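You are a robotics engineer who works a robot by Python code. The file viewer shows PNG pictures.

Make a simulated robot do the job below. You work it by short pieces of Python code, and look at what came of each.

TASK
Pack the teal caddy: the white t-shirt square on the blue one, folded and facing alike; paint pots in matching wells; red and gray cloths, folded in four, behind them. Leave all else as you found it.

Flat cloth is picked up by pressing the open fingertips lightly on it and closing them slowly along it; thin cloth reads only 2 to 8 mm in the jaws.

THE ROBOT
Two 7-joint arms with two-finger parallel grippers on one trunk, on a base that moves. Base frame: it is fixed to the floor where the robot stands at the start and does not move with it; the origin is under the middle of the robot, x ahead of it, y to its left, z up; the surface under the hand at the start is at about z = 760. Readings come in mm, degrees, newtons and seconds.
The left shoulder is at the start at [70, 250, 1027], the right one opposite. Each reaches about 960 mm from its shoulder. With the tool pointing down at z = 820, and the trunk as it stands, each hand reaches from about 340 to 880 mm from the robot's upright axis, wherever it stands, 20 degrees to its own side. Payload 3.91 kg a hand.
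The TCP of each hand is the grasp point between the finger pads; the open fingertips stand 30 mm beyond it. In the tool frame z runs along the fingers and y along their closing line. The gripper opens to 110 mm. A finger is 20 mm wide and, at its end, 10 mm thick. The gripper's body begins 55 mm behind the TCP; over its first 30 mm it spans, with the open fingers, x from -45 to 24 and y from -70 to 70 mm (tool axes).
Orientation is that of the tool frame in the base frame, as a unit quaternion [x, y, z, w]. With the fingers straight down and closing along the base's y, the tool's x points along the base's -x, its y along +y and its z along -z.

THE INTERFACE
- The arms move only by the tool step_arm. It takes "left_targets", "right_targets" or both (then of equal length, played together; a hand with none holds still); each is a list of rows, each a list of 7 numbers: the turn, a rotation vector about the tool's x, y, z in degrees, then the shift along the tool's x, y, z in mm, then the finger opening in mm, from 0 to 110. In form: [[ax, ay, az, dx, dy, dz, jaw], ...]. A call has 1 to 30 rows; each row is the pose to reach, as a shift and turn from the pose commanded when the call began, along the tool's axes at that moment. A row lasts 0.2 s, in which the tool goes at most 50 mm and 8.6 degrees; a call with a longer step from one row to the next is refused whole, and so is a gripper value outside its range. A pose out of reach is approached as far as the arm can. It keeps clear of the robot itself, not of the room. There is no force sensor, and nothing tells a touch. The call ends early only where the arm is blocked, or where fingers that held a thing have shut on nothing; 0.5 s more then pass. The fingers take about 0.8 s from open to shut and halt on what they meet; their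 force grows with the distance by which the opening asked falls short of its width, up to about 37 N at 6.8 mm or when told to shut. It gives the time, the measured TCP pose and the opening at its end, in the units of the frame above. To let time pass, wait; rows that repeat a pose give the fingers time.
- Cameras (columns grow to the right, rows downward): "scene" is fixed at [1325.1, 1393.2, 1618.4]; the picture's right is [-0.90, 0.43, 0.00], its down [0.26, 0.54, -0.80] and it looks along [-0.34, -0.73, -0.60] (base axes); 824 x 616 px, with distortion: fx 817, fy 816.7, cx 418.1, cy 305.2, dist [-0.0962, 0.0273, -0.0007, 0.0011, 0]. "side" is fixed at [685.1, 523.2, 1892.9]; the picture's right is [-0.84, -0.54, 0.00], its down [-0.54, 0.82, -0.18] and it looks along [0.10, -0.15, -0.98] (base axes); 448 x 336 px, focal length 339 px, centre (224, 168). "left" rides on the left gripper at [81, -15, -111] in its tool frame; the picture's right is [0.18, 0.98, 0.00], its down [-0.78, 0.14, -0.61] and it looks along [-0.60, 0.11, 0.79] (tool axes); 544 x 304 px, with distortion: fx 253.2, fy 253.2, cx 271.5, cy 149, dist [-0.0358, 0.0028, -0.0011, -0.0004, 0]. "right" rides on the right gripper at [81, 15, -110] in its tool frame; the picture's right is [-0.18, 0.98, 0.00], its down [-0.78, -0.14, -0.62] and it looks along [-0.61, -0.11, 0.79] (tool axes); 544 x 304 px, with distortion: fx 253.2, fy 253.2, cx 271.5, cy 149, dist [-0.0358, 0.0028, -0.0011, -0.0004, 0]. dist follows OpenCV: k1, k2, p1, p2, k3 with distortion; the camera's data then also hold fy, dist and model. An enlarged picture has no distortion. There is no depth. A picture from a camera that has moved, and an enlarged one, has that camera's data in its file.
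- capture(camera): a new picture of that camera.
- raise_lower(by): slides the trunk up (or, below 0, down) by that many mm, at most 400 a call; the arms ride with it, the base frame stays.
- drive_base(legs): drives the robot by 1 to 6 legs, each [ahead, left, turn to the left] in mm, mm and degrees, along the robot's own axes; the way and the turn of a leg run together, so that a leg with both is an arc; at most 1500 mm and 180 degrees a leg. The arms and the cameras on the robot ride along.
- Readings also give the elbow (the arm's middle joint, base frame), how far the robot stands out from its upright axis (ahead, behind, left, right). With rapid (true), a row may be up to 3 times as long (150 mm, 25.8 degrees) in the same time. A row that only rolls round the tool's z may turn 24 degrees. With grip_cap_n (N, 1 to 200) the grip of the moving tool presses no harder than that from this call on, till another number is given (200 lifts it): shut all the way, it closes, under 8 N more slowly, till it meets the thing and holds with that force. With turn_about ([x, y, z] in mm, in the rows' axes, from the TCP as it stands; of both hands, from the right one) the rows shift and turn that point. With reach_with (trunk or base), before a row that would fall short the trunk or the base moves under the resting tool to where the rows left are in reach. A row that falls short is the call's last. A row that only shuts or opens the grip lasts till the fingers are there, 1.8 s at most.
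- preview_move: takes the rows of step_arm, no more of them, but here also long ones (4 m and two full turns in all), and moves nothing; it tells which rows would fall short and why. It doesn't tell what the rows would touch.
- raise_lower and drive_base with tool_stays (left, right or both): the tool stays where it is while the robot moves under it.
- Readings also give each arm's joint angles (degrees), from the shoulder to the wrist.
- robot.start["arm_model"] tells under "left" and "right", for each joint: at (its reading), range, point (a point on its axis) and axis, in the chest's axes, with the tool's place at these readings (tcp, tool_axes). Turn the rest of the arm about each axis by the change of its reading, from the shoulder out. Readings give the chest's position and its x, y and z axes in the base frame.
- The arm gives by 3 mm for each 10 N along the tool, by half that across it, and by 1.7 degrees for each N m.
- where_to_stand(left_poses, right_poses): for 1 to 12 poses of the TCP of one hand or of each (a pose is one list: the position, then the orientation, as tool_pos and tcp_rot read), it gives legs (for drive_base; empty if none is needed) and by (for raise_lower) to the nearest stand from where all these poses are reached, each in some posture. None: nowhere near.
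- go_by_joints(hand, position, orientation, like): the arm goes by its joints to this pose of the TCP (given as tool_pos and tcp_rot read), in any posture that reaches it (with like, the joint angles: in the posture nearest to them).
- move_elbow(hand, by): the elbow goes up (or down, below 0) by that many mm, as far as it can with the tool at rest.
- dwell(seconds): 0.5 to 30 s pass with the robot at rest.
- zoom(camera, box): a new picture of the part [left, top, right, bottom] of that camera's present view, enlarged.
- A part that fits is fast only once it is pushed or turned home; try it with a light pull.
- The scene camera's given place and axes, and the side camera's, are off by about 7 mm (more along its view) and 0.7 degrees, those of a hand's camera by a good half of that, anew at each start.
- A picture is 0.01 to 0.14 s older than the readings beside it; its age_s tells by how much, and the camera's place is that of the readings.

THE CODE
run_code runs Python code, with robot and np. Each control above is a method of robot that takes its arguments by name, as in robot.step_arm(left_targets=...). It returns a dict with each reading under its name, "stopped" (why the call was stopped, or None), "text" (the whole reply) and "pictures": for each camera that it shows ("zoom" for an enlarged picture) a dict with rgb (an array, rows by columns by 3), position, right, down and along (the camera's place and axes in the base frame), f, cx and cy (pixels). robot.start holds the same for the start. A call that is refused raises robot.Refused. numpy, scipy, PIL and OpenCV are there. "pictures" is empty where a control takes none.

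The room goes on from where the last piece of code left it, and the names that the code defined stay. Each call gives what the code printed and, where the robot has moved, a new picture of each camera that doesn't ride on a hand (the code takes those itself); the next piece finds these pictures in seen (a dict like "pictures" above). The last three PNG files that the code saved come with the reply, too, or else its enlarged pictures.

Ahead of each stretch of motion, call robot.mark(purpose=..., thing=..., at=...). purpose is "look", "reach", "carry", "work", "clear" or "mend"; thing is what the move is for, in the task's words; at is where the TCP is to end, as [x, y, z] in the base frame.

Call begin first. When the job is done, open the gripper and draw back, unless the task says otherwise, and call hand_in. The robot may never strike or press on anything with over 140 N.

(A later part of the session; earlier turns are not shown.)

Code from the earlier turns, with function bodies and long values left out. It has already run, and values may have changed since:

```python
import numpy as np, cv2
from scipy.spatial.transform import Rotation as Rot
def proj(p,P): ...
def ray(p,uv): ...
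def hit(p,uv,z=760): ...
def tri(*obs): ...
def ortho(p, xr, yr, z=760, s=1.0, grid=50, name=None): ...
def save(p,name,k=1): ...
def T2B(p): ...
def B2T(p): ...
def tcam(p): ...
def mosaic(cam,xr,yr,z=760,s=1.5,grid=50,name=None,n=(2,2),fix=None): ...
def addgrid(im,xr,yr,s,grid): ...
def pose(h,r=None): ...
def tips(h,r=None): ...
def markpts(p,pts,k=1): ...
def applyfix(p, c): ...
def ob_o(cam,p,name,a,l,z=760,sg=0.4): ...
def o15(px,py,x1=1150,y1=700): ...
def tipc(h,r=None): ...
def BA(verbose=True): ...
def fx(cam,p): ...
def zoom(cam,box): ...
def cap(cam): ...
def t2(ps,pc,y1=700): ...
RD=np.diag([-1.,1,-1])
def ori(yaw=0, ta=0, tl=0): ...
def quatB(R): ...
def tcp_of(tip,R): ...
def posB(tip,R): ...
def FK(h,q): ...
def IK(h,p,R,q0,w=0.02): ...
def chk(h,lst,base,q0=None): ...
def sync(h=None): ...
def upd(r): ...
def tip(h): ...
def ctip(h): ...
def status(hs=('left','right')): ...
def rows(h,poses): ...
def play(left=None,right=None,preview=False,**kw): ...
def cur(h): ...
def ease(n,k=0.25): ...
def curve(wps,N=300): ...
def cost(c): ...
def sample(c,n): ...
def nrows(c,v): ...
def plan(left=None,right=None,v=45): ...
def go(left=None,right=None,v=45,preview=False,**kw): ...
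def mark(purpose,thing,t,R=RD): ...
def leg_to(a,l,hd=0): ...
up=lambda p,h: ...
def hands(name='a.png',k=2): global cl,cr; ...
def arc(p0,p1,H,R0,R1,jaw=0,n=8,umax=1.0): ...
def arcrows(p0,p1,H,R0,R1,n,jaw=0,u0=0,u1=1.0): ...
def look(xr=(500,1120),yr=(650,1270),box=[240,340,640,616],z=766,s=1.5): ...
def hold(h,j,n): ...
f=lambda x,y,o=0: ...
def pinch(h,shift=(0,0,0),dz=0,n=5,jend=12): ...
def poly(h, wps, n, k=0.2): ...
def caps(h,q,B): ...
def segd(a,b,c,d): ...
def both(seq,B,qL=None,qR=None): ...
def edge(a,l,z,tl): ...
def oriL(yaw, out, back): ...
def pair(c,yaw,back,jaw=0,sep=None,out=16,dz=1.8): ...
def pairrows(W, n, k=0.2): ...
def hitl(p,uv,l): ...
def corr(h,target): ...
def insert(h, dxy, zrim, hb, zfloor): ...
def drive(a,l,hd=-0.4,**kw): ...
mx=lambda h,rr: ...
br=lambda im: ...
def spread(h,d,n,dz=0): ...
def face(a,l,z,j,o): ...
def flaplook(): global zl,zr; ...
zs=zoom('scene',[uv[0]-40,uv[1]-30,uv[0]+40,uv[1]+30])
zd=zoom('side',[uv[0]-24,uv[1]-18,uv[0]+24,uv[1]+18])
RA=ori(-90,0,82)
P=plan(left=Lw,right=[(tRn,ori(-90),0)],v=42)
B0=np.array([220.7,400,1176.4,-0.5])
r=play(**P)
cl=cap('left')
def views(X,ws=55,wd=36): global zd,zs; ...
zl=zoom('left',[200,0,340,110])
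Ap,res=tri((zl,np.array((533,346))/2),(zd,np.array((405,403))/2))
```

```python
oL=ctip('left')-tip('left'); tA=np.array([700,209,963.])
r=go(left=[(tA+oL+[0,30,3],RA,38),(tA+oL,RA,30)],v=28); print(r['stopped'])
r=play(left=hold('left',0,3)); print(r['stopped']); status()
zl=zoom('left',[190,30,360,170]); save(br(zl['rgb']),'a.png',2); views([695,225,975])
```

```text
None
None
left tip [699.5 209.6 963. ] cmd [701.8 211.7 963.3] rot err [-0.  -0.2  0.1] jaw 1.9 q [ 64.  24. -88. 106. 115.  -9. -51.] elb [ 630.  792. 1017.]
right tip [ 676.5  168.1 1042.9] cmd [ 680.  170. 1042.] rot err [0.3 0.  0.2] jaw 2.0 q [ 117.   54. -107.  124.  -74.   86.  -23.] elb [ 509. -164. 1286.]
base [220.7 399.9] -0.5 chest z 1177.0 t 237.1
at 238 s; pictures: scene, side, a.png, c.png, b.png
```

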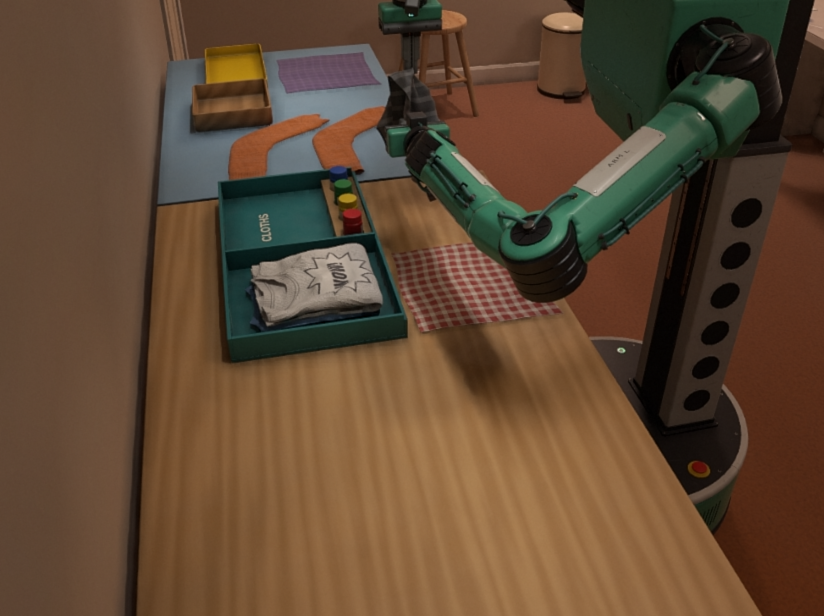

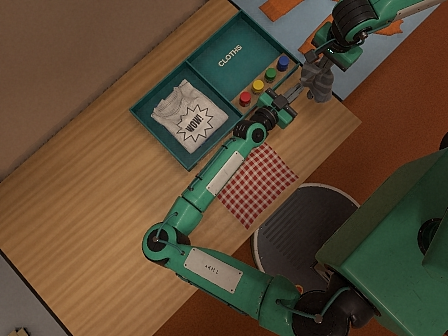

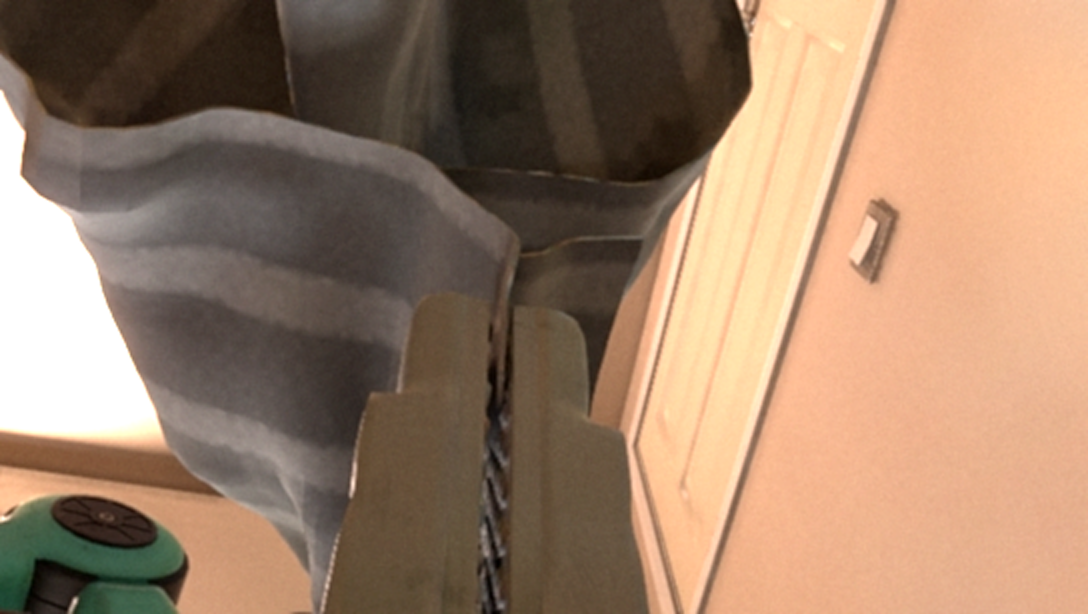

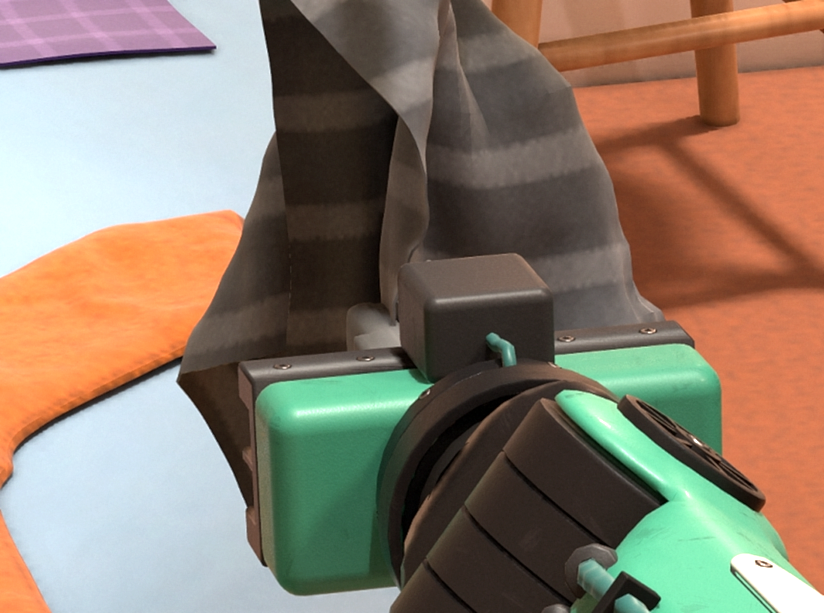

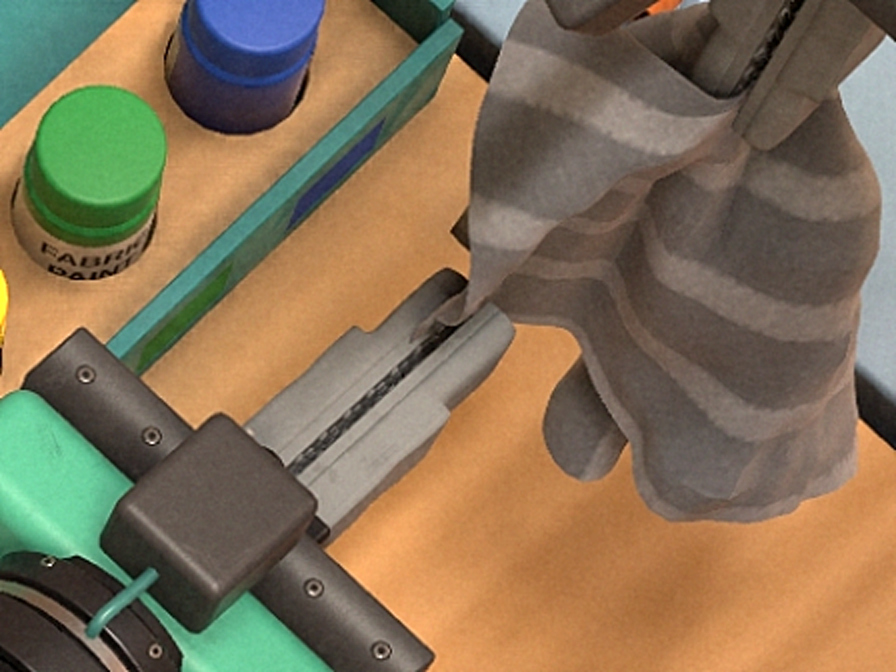

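```python
mark('mend','gray cloth',np.array([655,262,1125.]),ori(-90,0,45))
Lw=[(np.array([685,238,1040.]),ori(-90,0,68),0),(np.array([660,262,1122.]),ori(-90,0,45),0)]
Rw=[(np.array([672,160,1048.]),ori(-90,0,-30),0),(np.array([660,200,1062.]),ori(-90,0,-58),0)]
n=12; PL=poly('left',Lw,n); PR=poly('right',Rw,n)
print([round(np.linalg.norm(a[0]-b[0])) for a,b in zip(PL,PR)],mx('left',PL),mx('right',PR))
both([((PL[i][0],PL[i][1]),(PR[i][0],PR[i][1])) for i in (0,3,5,7,9,11)]+[((PL[-1][0],PL[-1][1]),(np.array([640,110,960.]),ori(-90,0,-75)))],B0)
```

```text
[89, 85, 80, 78, 78, 79, 82, 83, 83, 84, 85, 86] (np.float64(19.026727965117622), np.float64(4.480519480519504)) (np.float64(9.044074724184481), np.float64(5.844155844155847))
[701. 214. 968.] [ 64.  25. -87. 106. 113. -12. -48.] 0.0 [ 115.   54. -106.  123.  -74.   85.  -25.] 0.0 clear 73 (6, 6)
[ 692.  228. 1010.] [ 77.  27. -91. 112.  92. -15. -16.] 0.0 [ 110.   65. -101.  123.  -69.   77.  -34.] 0.0 clear 63 (6, 6)
[ 685.  238. 1040.] [ 82.  27. -90. 115.  88. -21.  -6.] 0.0 [105.  71. -97. 123. -62.  70. -42.] 0.0 clear 57 (6, 6)
[ 676.  248. 1071.] [ 90.  27. -89. 116.  90. -32.   0.] 0.0 [100.  75. -95. 123. -55.  64. -49.] 0.0 clear 70 (6, 6)
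[ 666.  257. 1103.] [ 97.  25. -87. 116.  96. -43.   3.] 0.0 [ 95.  77. -93. 123. -47.  57. -56.] 0.0 clear 71 (6, 6)
[ 660.  262. 1122.] [100.  24. -85. 115. 100. -49.   4.] 0.0 [ 91.  77. -91. 124. -42.  52. -61.] 0.0 clear 68 (6, 6)
[ 660.  262. 1122.] [100.  24. -84. 115. 100. -50.   4.] 0.0 [  73.   85.  -97.  112.  -16.   58. -107.] 0.0 clear 212 (6, 6)
at 238 s; pictures: none, as the robot has not moved
```

```python
r=play(left=PL,right=PR); print(r['stopped'])
if not r['stopped']:
    r=play(right=hold('right',30,2)); print(r['stopped'])
    r=go(right=[(np.array([655,150,1060.]),ori(-90,0,-60),40),(np.array([645,85,985.]),ori(-90,0,-72),44)],v=42); print(r['stopped'])
status(); views([660,240,950],ws=120,wd=60)
cr=cap('right'); cl=cap('left'); save(br(np.vstack([cr['rgb'],cl['rgb']])),'a.png',2)
```

```text
None
None
None
left tip [ 656.7  260.1 1121.6] cmd [ 660.  262. 1122.] rot err [ 0.2  0.  -0. ] jaw 1.9 q [ 130.   18. -115.  116.  135.  -22.  -17.] elb [ 594.  756. 1417.]
right tip [641.1  84.2 985. ] cmd [645.  85. 985.] rot err [-0.  -0.1 -0.2] jaw 43.0 q [  86.   90. -106.  113.  -19.   62. -101.] elb [ 308. -248. 1169.]
base [220.7 400. ] -0.5 chest z 1175.9 t 244.0
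at 245 s; pictures: scene, side, c.png, b.png, a.png
```

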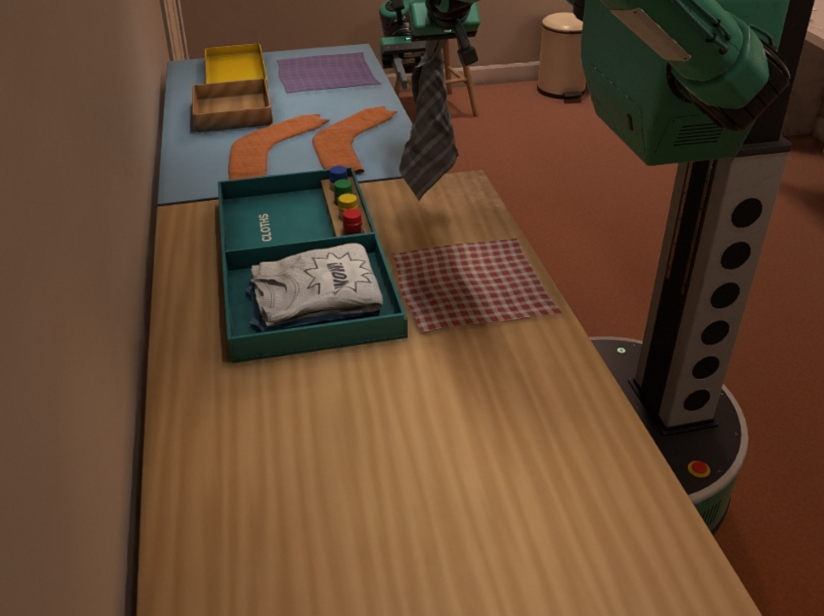

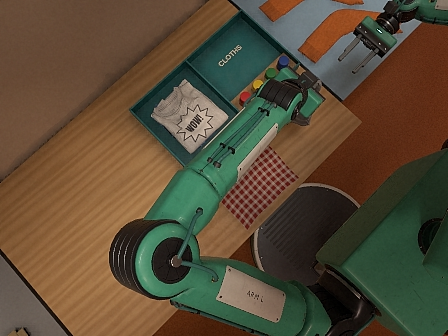

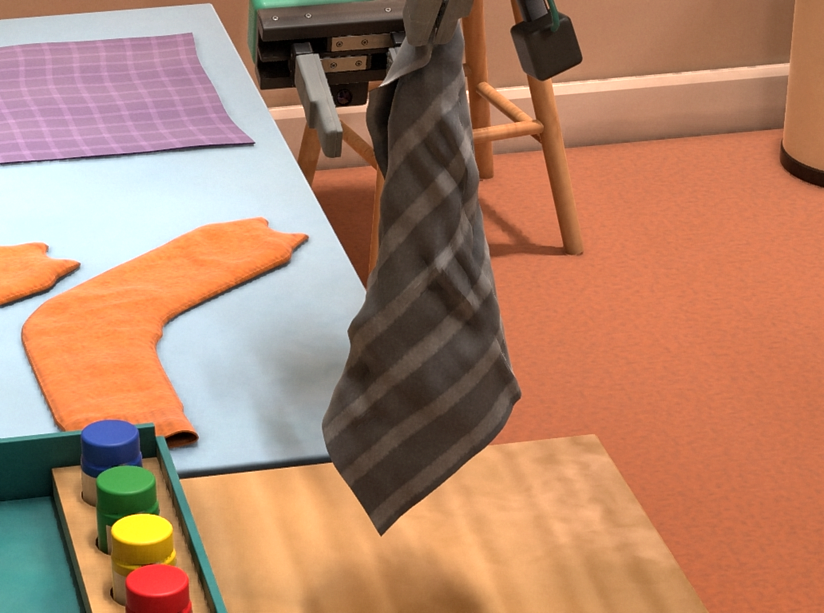

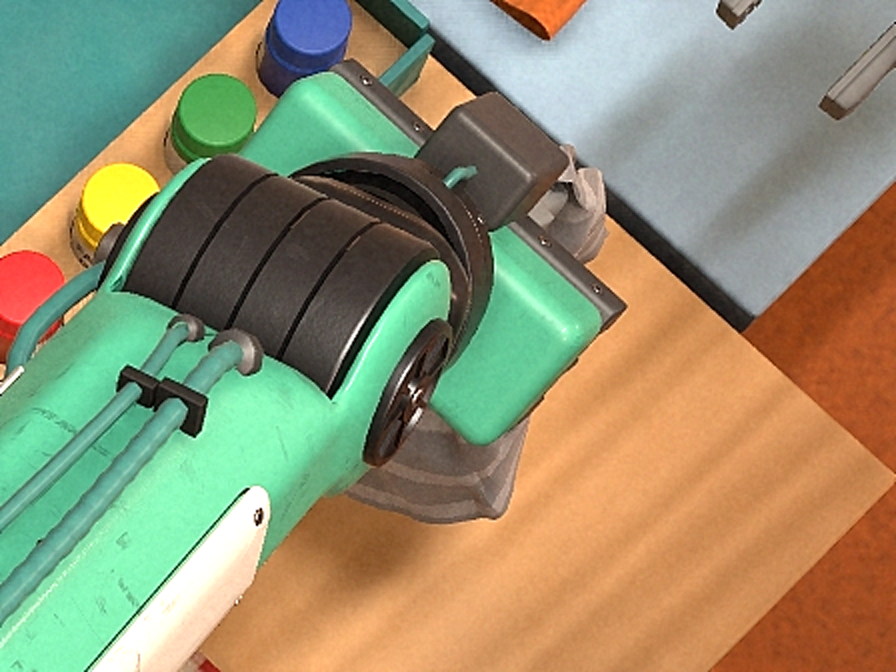

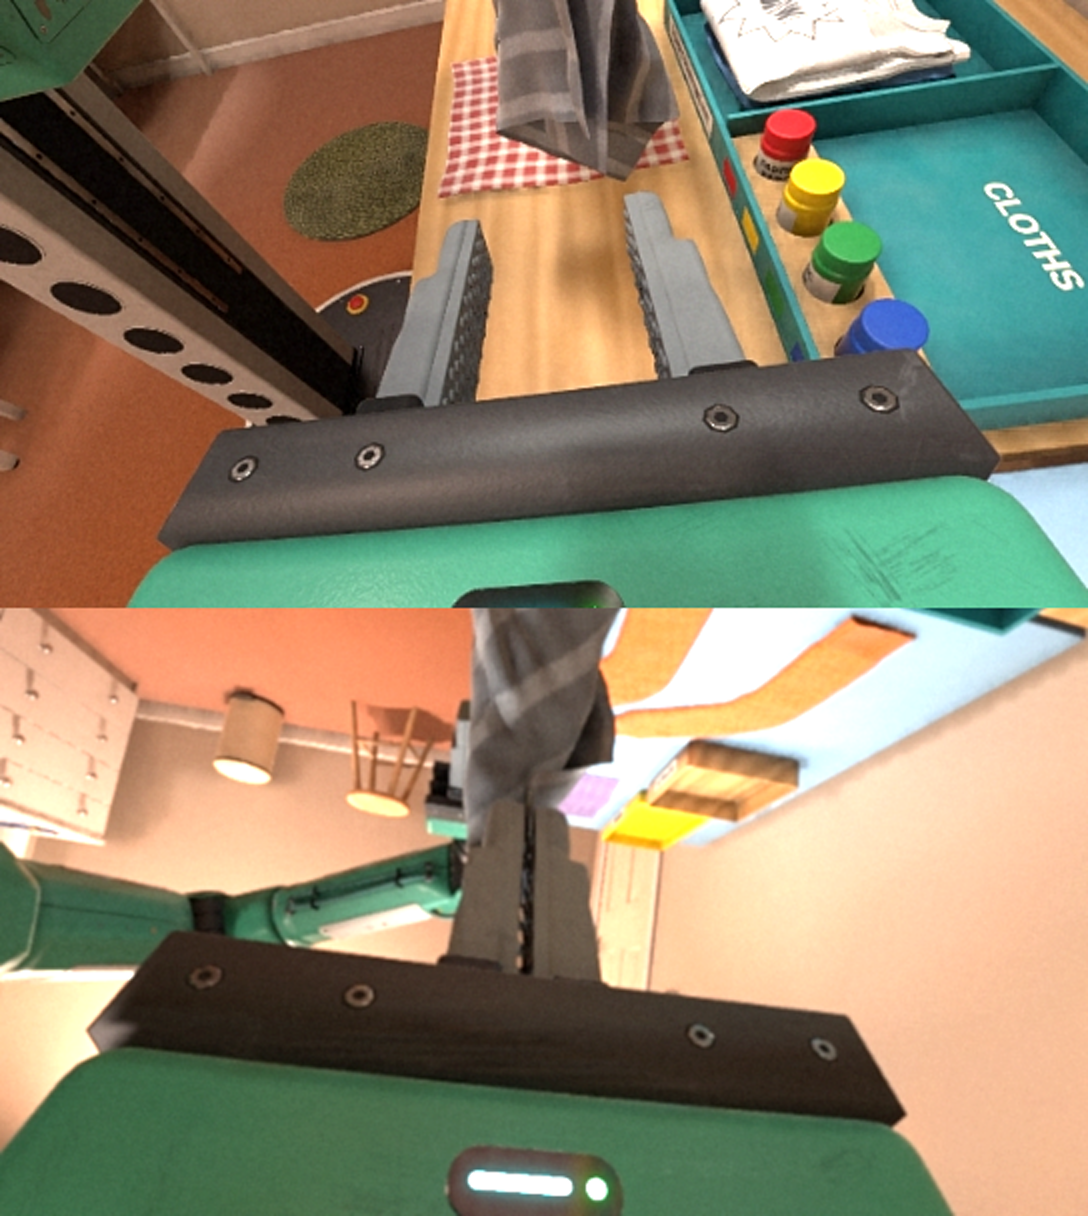

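```python
zr=zoom('right',[200,0,380,101]); save(br(zr['rgb']),'a.png',2)
views([660,230,1060],ws=50,wd=50)
print(tri((cr,np.array((625,178))/2),(zs if False else zoom('scene',[0,0,824,616]),(419,198))))
```

```text
(array([685.3, 263.7, 830.8]), [array([0.2, 0. ]), array([ 0.1, -0. ])])
at 248 s; pictures: a.png, c.png, b.png
```

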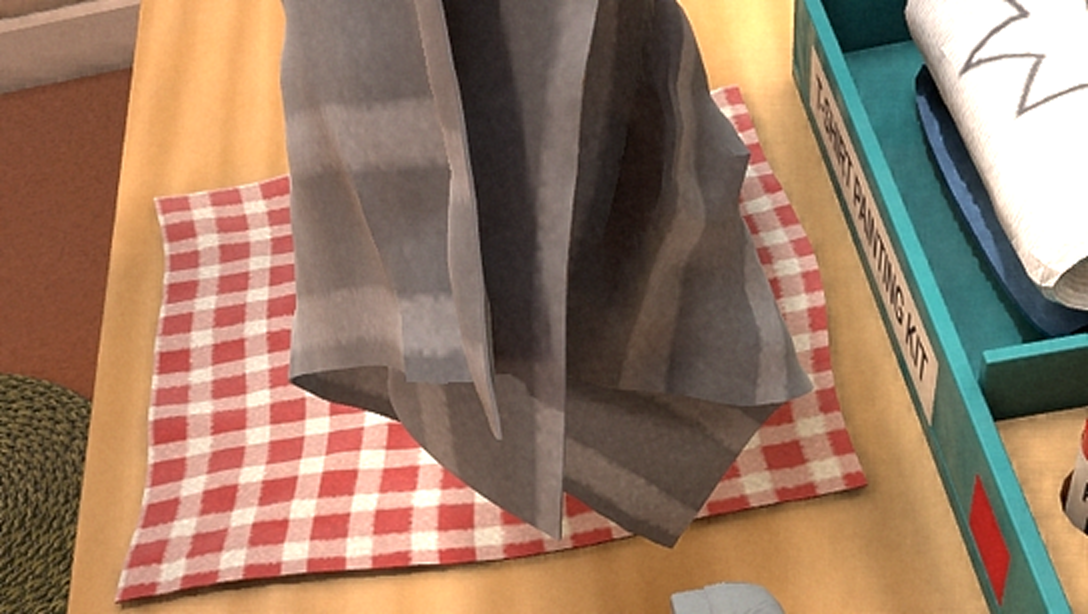

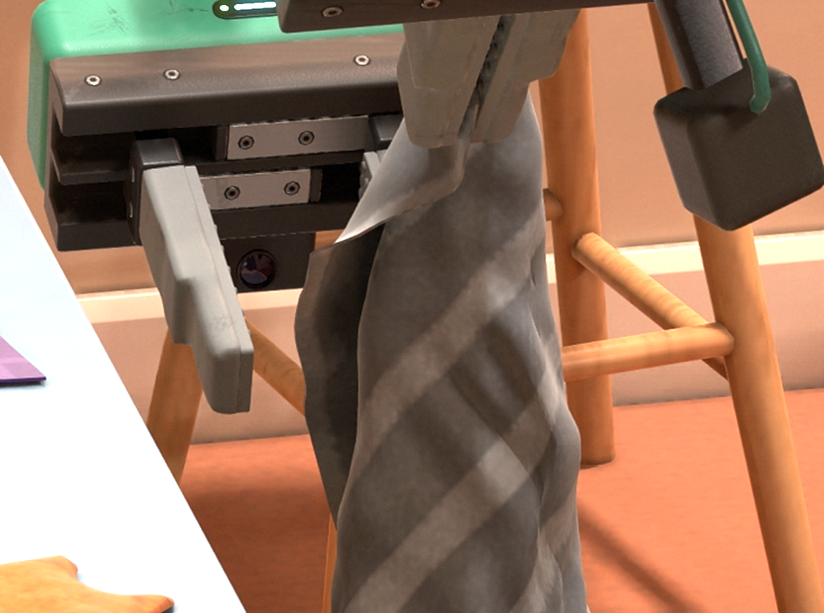

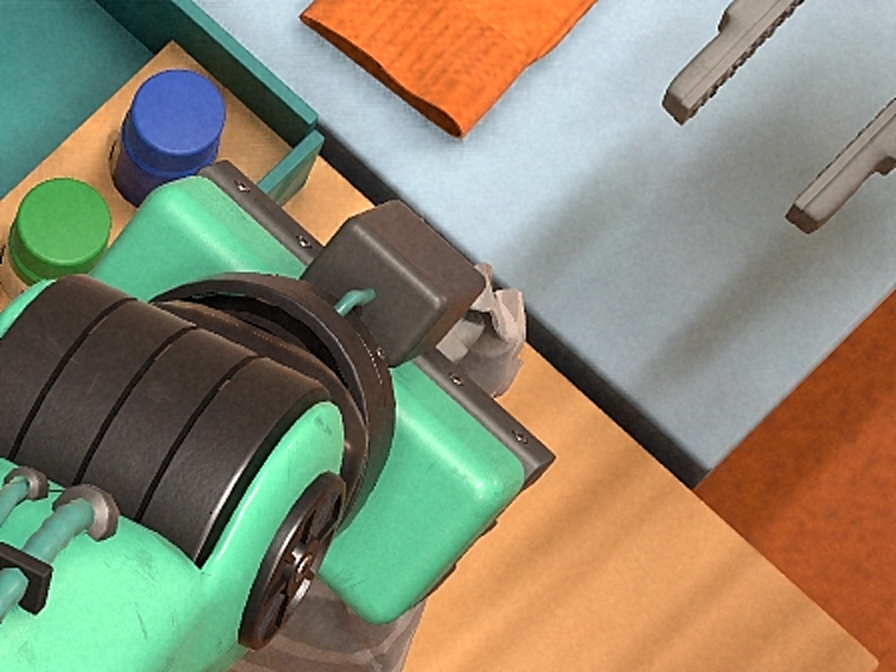

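```python
Acorner=tip('left')
for nm,u in (('B',(500,438)),('D',(560,538)),('Bcrease',(472,382)),('B edge top',(440,0)),('D edge top',(598,0))):
    print(nm)
    for z in (880,895,910,925,940) if 'top' not in nm else (960,980,1000,1020):
        X=hit(zr,np.array(u)/2,z); print('  ',X.round(),round(np.linalg.norm(X-Acorner)))
uv=proj(cap('scene'),np.array([[660,230,900.]]))[0]; zs=zoom('scene',[uv[0]-56,uv[1]-42,uv[0]+56,uv[1]+42]); save(br(zs['rgb']),'c.png')
zr=zoom('right',[200,0,380,101]); save(br(zr['rgb']),'a.png',2)
```

```text
B
   [646. 255. 880.] 242
   [646. 236. 895.] 228
   [647. 217. 910.] 216
   [647. 199. 925.] 206
   [648. 180. 940.] 199
D
   [656. 219. 880.] 245
   [656. 203. 895.] 234
   [655. 187. 910.] 224
   [655. 171. 925.] 216
   [655. 154. 940.] 210
Bcrease
   [641. 276. 880.] 243
   [642. 256. 895.] 227
   [642. 236. 910.] 213
   [643. 216. 925.] 202
   [644. 196. 940.] 193
B edge top
   [647. 288. 960.] 164
   [648. 245. 980.] 143
   [ 649.  202. 1000.] 135
   [ 650.  159. 1020.] 144
D edge top
   [677. 275. 960.] 164
   [673. 234. 980.] 145
   [ 670.  193. 1000.] 140
   [ 667.  151. 1020.] 149
at 248 s; pictures: c.png, a.png
```

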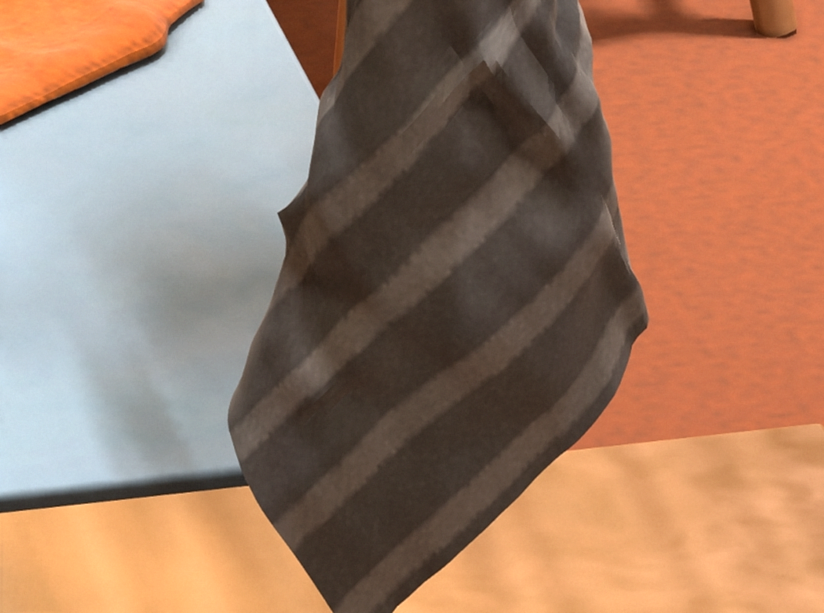

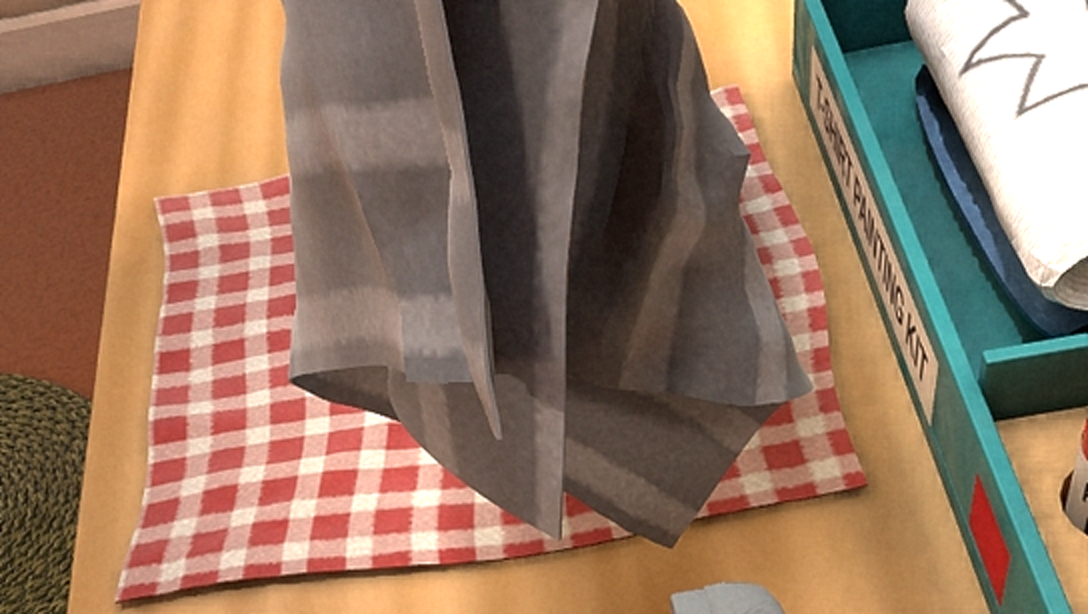

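```python
zr0=zr; RB=ori(-90,0,-82)
mark('mend','gray cloth',np.array([646,250,908.]),RB)
oR=ctip('right')-tip('right')
r=go(right=[(np.array([642,158,918.])+oR,RB,34)],v=40); print(r['stopped']); status(('right',))
cr=cap('right'); save(br(cr['rgb']),'b.png',2)
zr=zoom('right',[190,10,370,111]); save(br(zr['rgb']),'a.png',2)
```

```text
None
right tip [642.4 157.4 918. ] cmd [645.9 158.8 918. ] rot err [-0.2 -0.1  0.1] jaw 34.0 q [  77.   78. -113.  111.   -3.   54. -123.] elb [ 381. -236. 1149.]
base [220.6 399.9] -0.5 chest z 1177.3 t 249.2
at 250 s; pictures: scene, side, b.png, a.png
```

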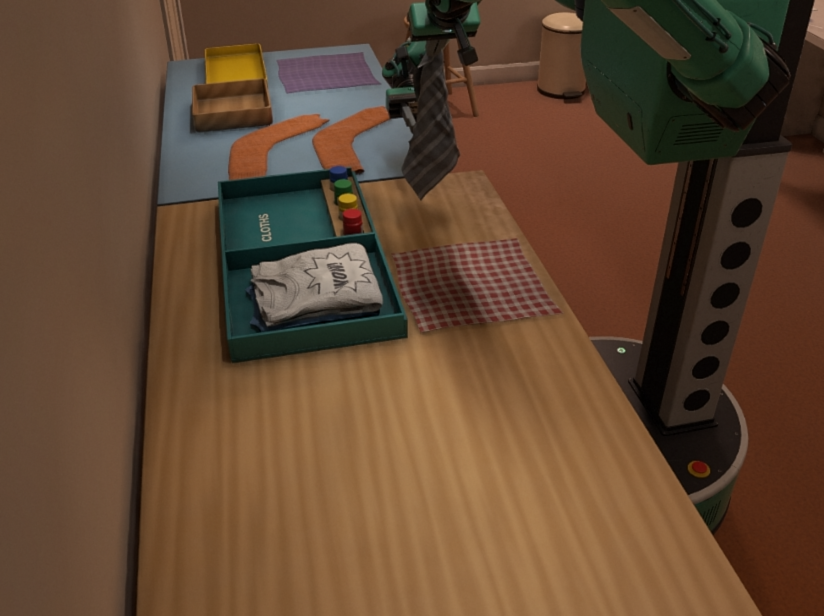

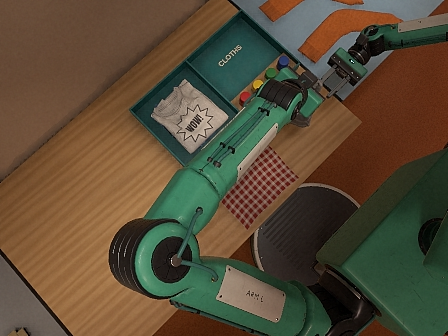

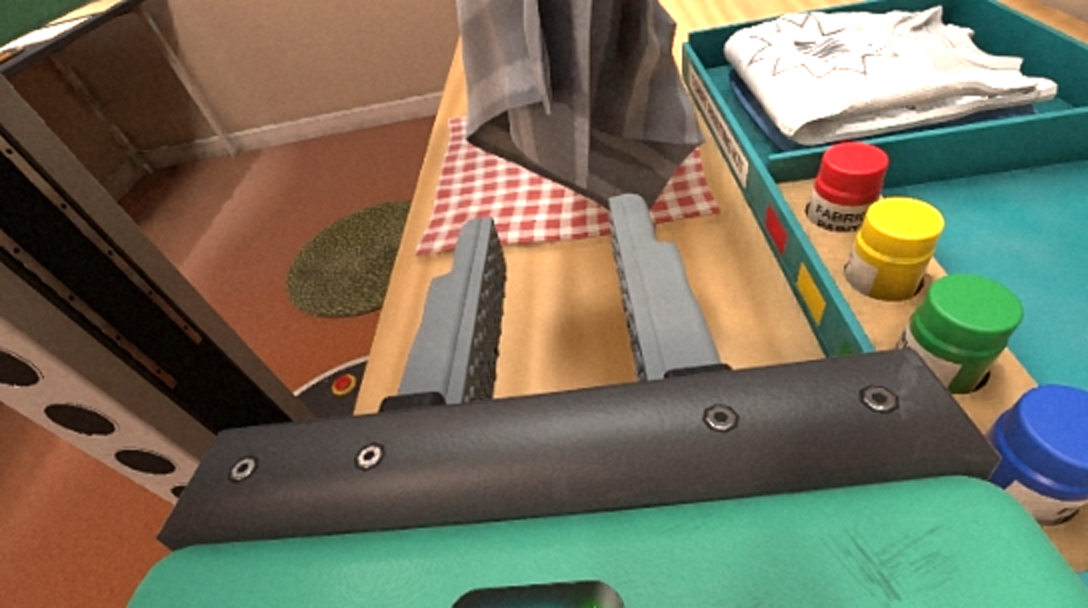

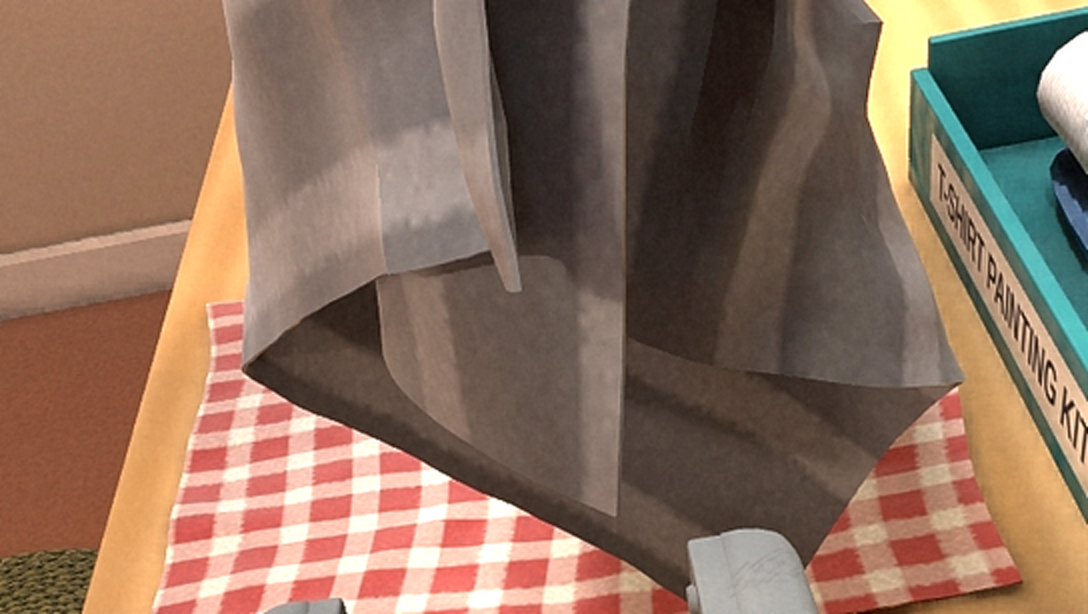

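```python
for nm,u0,u1 in (('B',(500,438),(520,290)),('B2',(496,436),(506,291)),('D',(560,538),(615,515)),('Bcrease',(472,382),(490,250)),('k',(405,380),(385,274)),('left',(291,380),(245,372)),('right',(812,388),(962,383)),('nub',(748,155),(882,20))):
    print(nm,tri((zr0,np.array(u0)/2),(zr,np.array(u1)/2)))
zr2=zoom('right',[235,0,315,70]); save(br(zr2['rgb']),'a.png',2)
```

```text
B (array([648.5, 163.8, 953.4]), [array([ 1.2, -0.4]), array([-2.1,  0.6])])
B2 (array([647.6, 164.6, 953.2]), [array([ 0., -0.]), array([-0.1,  0. ])])
D (array([655. , 178.2, 917.8]), [array([-1.1,  0.3]), array([ 1.7, -0.4])])
Bcrease (array([645. , 186.6, 947.3]), [array([ 1.4, -0.4]), array([-2.2,  0.7])])
k (array([632.6, 197.3, 941.9]), [array([-0.3,  0.1]), array([ 0.4, -0.2])])
left (array([602.4, 248.6, 908. ]), [array([-3.7,  3.1]), array([ 5.1, -4. ])])
right (array([713.9, 252.8, 881. ]), [array([-3.4, -0.6]), array([4.7, 0.7])])
nub (array([699.2, 247.7, 940.5]), [array([-2.7, -0.1]), array([ 3.9, -0. ])])
at 250 s; pictures: a.png
```

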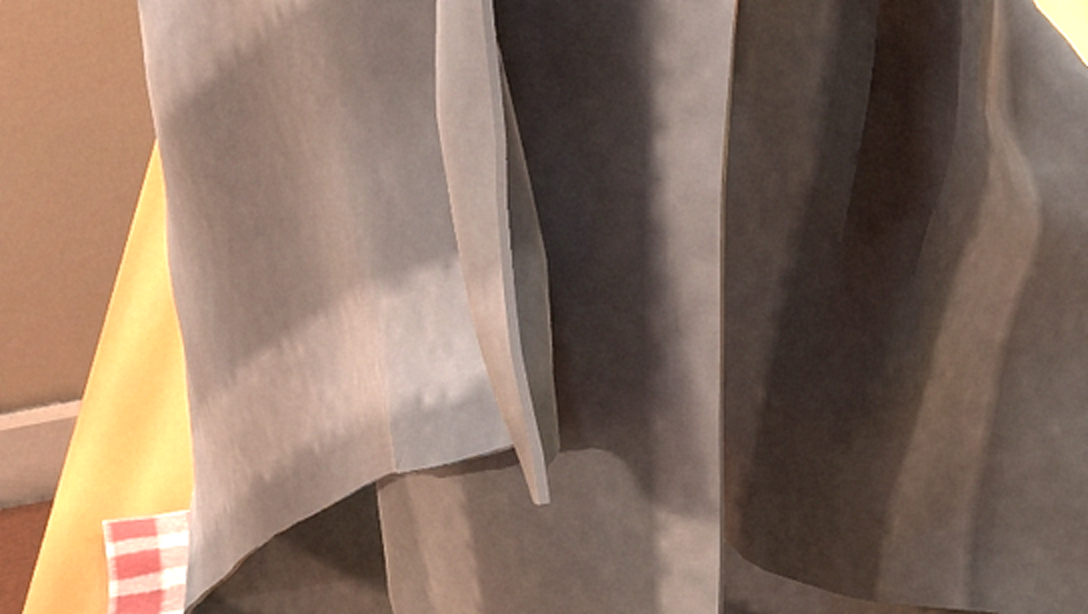

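```python
oR=ctip('right')-tip('right'); tB=np.array([647,185,963.])
mark('mend','gray cloth',tB,RB)
r=go(right=[(np.array([646.5,157,955.])+oR,RB,24),(np.array([647,168,965.])+oR,RB,20),(tB+oR,RB,18)],v=20); print(r['stopped'])
zr=zoom('right',[190,10,370,150]); save(br(zr['rgb']),'b.png',2)
status(('right',))
```

```text
None
right tip [646.6 184.8 963.5] cmd [650.5 186.4 963. ] rot err [-0.1  0.2 -0. ] jaw 19.0 q [  80.   79. -109.  116.   -5.   49. -116.] elb [ 379. -238. 1155.]
base [220.7 399.9] -0.5 chest z 1177.3 t 251.5
at 251 s; pictures: scene, side, b.png
```

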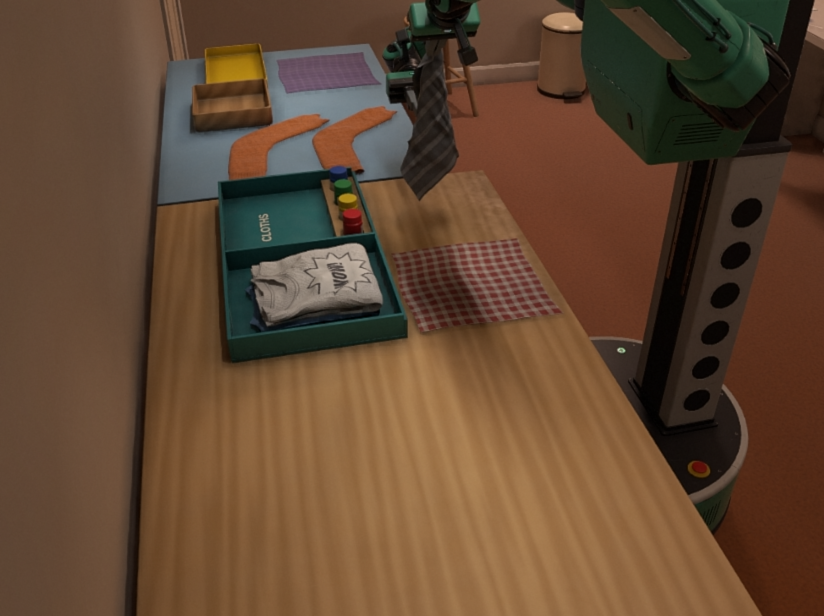

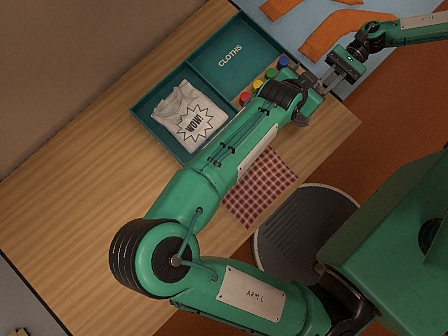

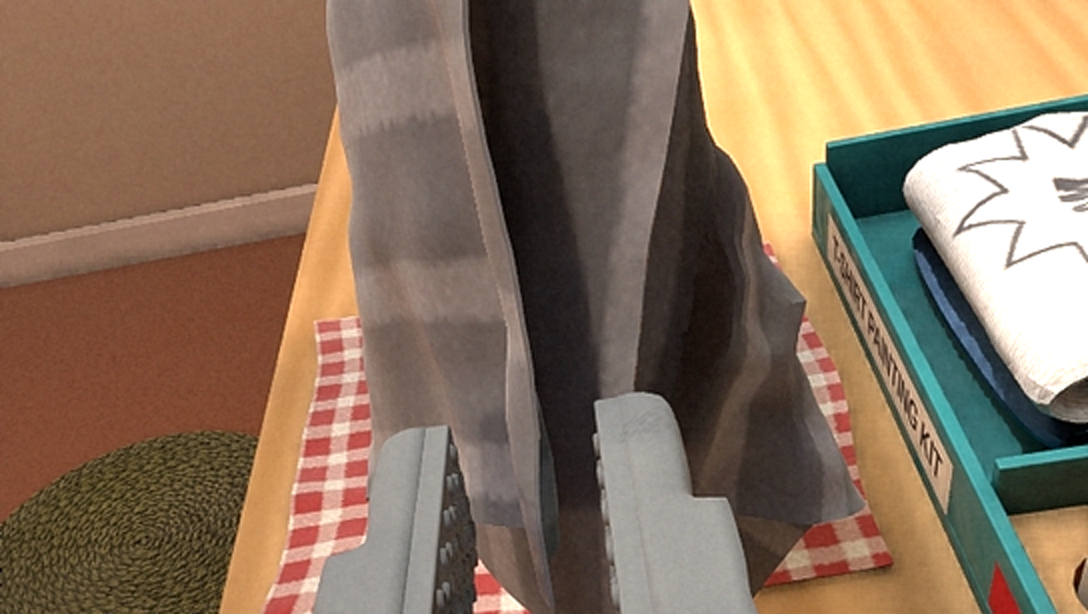

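```python
r=play(right=hold('right',0,3)); print(r['stopped']); status()
zr=zoom('right',[190,10,370,150]); save(br(zr['rgb']),'b.png',2)
def pr(c,psi,w,lean=0,roll=0):
    # centre c, pair heading psi (0: left hand at +l; +90: left hand near), width w, outward lean, roll = body lean toward the pair's forward
    Rz=Rot.from_euler('z',psi,degrees=True).as_matrix(); c=np.array(c,float)
    Rl=Rz@ori(0,roll)@RD.T@ori(-90,0,lean); Rr=Rz@ori(0,roll)@RD.T@ori(-90,0,-lean)
    return (c+Rz@[0,w/2,0],Rl),(c-Rz@[0,w/2,0],Rr)
for sgn in (1,-1):
    print('psi',sgn*90)
    both([pr([640,200,1030],0,220,10),pr([610,200,1020],sgn*45,220,8),pr([590,200,1000],sgn*90,220,5),pr([590,135,860],sgn*90,220,5),pr([590,260,770],sgn*90,220,5,-sgn*20),pr([590,260,860],sgn*90,220,5),pr([590,135,770],sgn*90,220,5,sgn*20)],np.array([40,200,1176,-0.5]),qL=[100,30,-100,115,90,-60,0],qR=[90,40,-105,115,-90,70,-10])
```

```text
None
left tip [ 657.   259.9 1121.5] cmd [ 660.  262. 1122.] rot err [ 0.2  0.  -0. ] jaw 1.9 q [ 130.   18. -115.  116.  135.  -22.  -17.] elb [ 594.  755. 1418.]
right tip [646.8 185.  963.4] cmd [650.5 186.4 963. ] rot err [-0.   0.1  0. ] jaw 1.7 q [  80.   79. -109.  116.   -5.   49. -116.] elb [ 380. -238. 1155.]
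base [220.7 399.9] -0.5 chest z 1177.3 t 252.4
psi 90
[ 640.  310. 1030.] [103.  35. -97.  96. 105. -80. -30.] 0.0 [101.  34. -96.  95. -75.  81. -30.] 0.0 clear 111 (4, 5)
[ 532.  278. 1020.] [ 107.   35. -100.  118.   98.  -77.   37.] 0.0 [100.  22. -98.  77. -72.  87. -81.] 0.0 clear 105 (4, 5)
[ 480.  200. 1000.] [ 109.   20. -102.  118.   99.  -77.   96.] 0.0 [ 100.    9. -100.   67.  -73.   89. -124.] 0.0 clear 89 (4, 5)
[480. 135. 860.] [  93.    8. -108.  109.   82.  -73.  102.] 0.0 [  89.   16. -104.   71.  -82.   79. -126.] 0.0 clear 93 (4, 5)
[480. 260. 770.] [  86.   13. -118.  108.   75.  -85.  100.] 0.0 [  75.    8.  -96.   59.  -81.   64. -134.] 0.0 clear 88 (4, 5)
[480. 260. 860.] [  89.   29. -106.  122.   76.  -77.   96.] 0.0 [  86.   -0. -101.   57.  -83.   82. -124.] 0.0 clear 90 (4, 5)
[480. 135. 770.] [  72.   21. -102.  111.   60.  -60.   98.] 0.0 [  82.    3. -110.   56.  -93.   87. -124.] 0.0 clear 93 (4, 5)
psi -90
[ 640.  310. 1030.] [103.  35. -97.  96. 105. -80. -30.] 0.0 [101.  34. -96.  95. -75.  81. -30.] 0.0 clear 111 (4, 5)
[ 688.  278. 1020.] [100.  24. -98.  78. 108. -87. -81.] 0.0 [106.  34. -99. 117. -82.  78.  37.] 0.0 clear 111 (4, 5)
[ 700.  200. 1000.] [ 100.   11. -100.   68.  106.  -89. -123.] 0.0 [ 109.   18. -102.  117.  -81.   78.   96.] 0.0 clear 94 (4, 5)
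[700. 135. 860.] [  87.    1. -102.   58.   99.  -81. -123.] 0.0 [  93.   27. -110.  121. -102.   73.   96.] 0.0 clear 88 (4, 5)
[700. 260. 770.] [  82.    4. -111.   57.   88.  -87. -123.] 0.0 [  75.   20. -106.  110. -119.   57.   99.] 0.0 clear 88 (4, 5)
[700. 260. 860.] [  87.   18. -100.   72.   95.  -81. -125.] 0.0 [  88.    9. -103.  108. -101.   79.  101.] 0.0 clear 90 (4, 5)
[700. 135. 770.] [  73.    9.  -93.   60.   96.  -65. -133.] 0.0 [  84.   13. -116.  108. -106.   87.   99.] 0.0 clear 90 (4, 5)
at 252 s; pictures: scene, side, b.png
```

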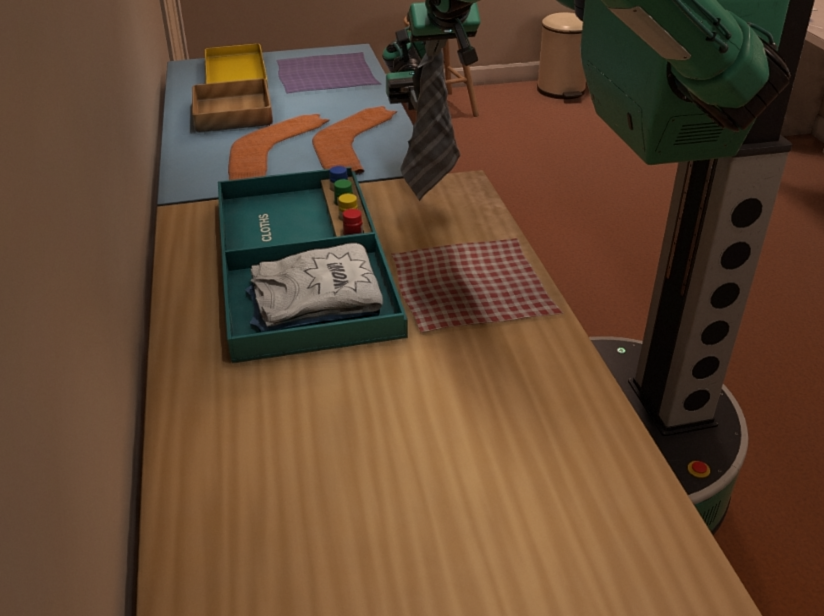

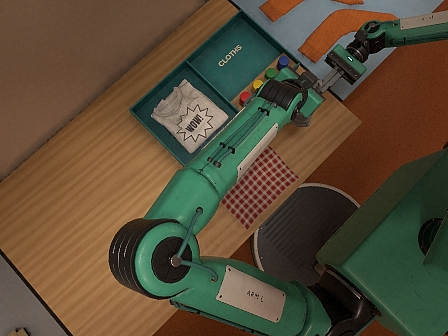

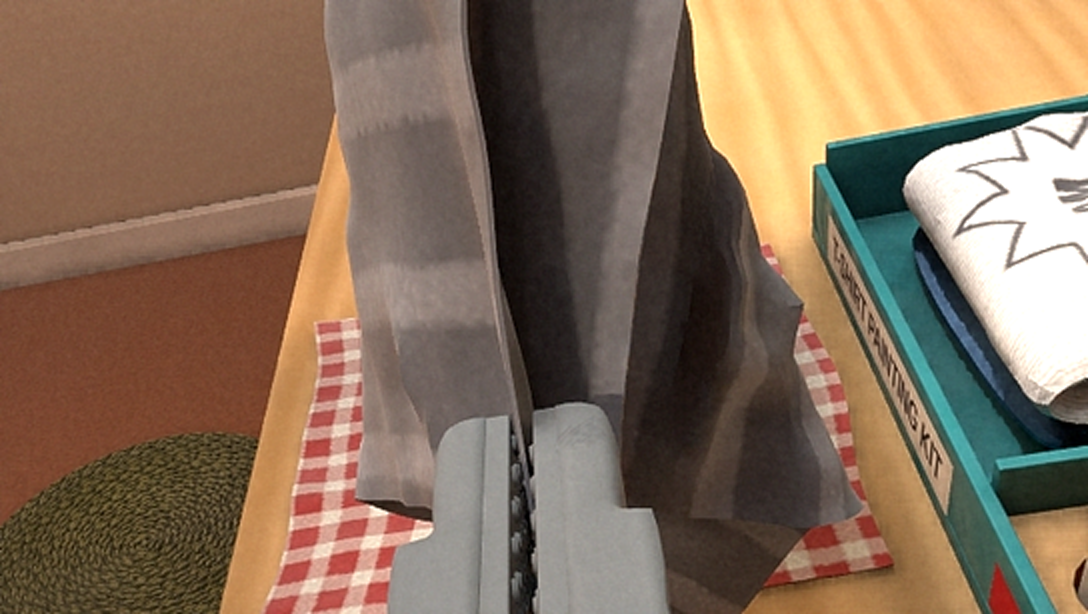

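```python
(l1,Rl1),(r1,Rr1)=pr([670,255,1050],0,188,28); (l2,Rl2),(r2,Rr2)=pr([705,305,1052],0,204,10)
mark('mend','gray cloth',r2,Rr2)
Lw=[(np.array([675,322,1095.]),ori(-90,0,28),0),(l2,Rl2,0)]
Rw=[(np.array([670,170,995.]),ori(-90,0,-48),0),(r2,Rr2,0)]
n=12; PL=poly('left',Lw,n); PR=poly('right',Rw,n)
print([round(np.linalg.norm(a[0]-b[0])) for a,b in zip(PL,PR)],mx('left',PL),mx('right',PR))
r=play(left=PL,right=PR); print(r['stopped']); status()
views([705,305,950],ws=130,wd=75)
cr=cap('right'); cl=cap('left'); save(br(np.vstack([cr['rgb'],cl['rgb']])),'a.png',2)
```

```text
[177, 177, 177, 178, 179, 182, 185, 188, 192, 197, 201, 204] (np.float64(19.13124848304983), np.float64(3.506493506493514)) (np.float64(19.852502000682566), np.float64(7.402597402597413))
None
left tip [ 701.8  405.  1051.2] cmd [ 705.  407. 1052.] rot err [ 0.1 -0.1  0. ] jaw 1.9 q [ 133.   18. -125.  112.  129.  -52.  -20.] elb [ 580.  755. 1433.]
right tip [ 701.8  201.9 1052.8] cmd [ 705.  203. 1052.] rot err [ 0.2  0.1 -0.2] jaw 1.7 q [ 124.   52. -115.  120.  -66.   73.  -29.] elb [ 509. -152. 1314.]
base [220.6 399.9] -0.5 chest z 1176.0 t 255.3
at 256 s; pictures: scene, side, c.png, b.png, a.png
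```

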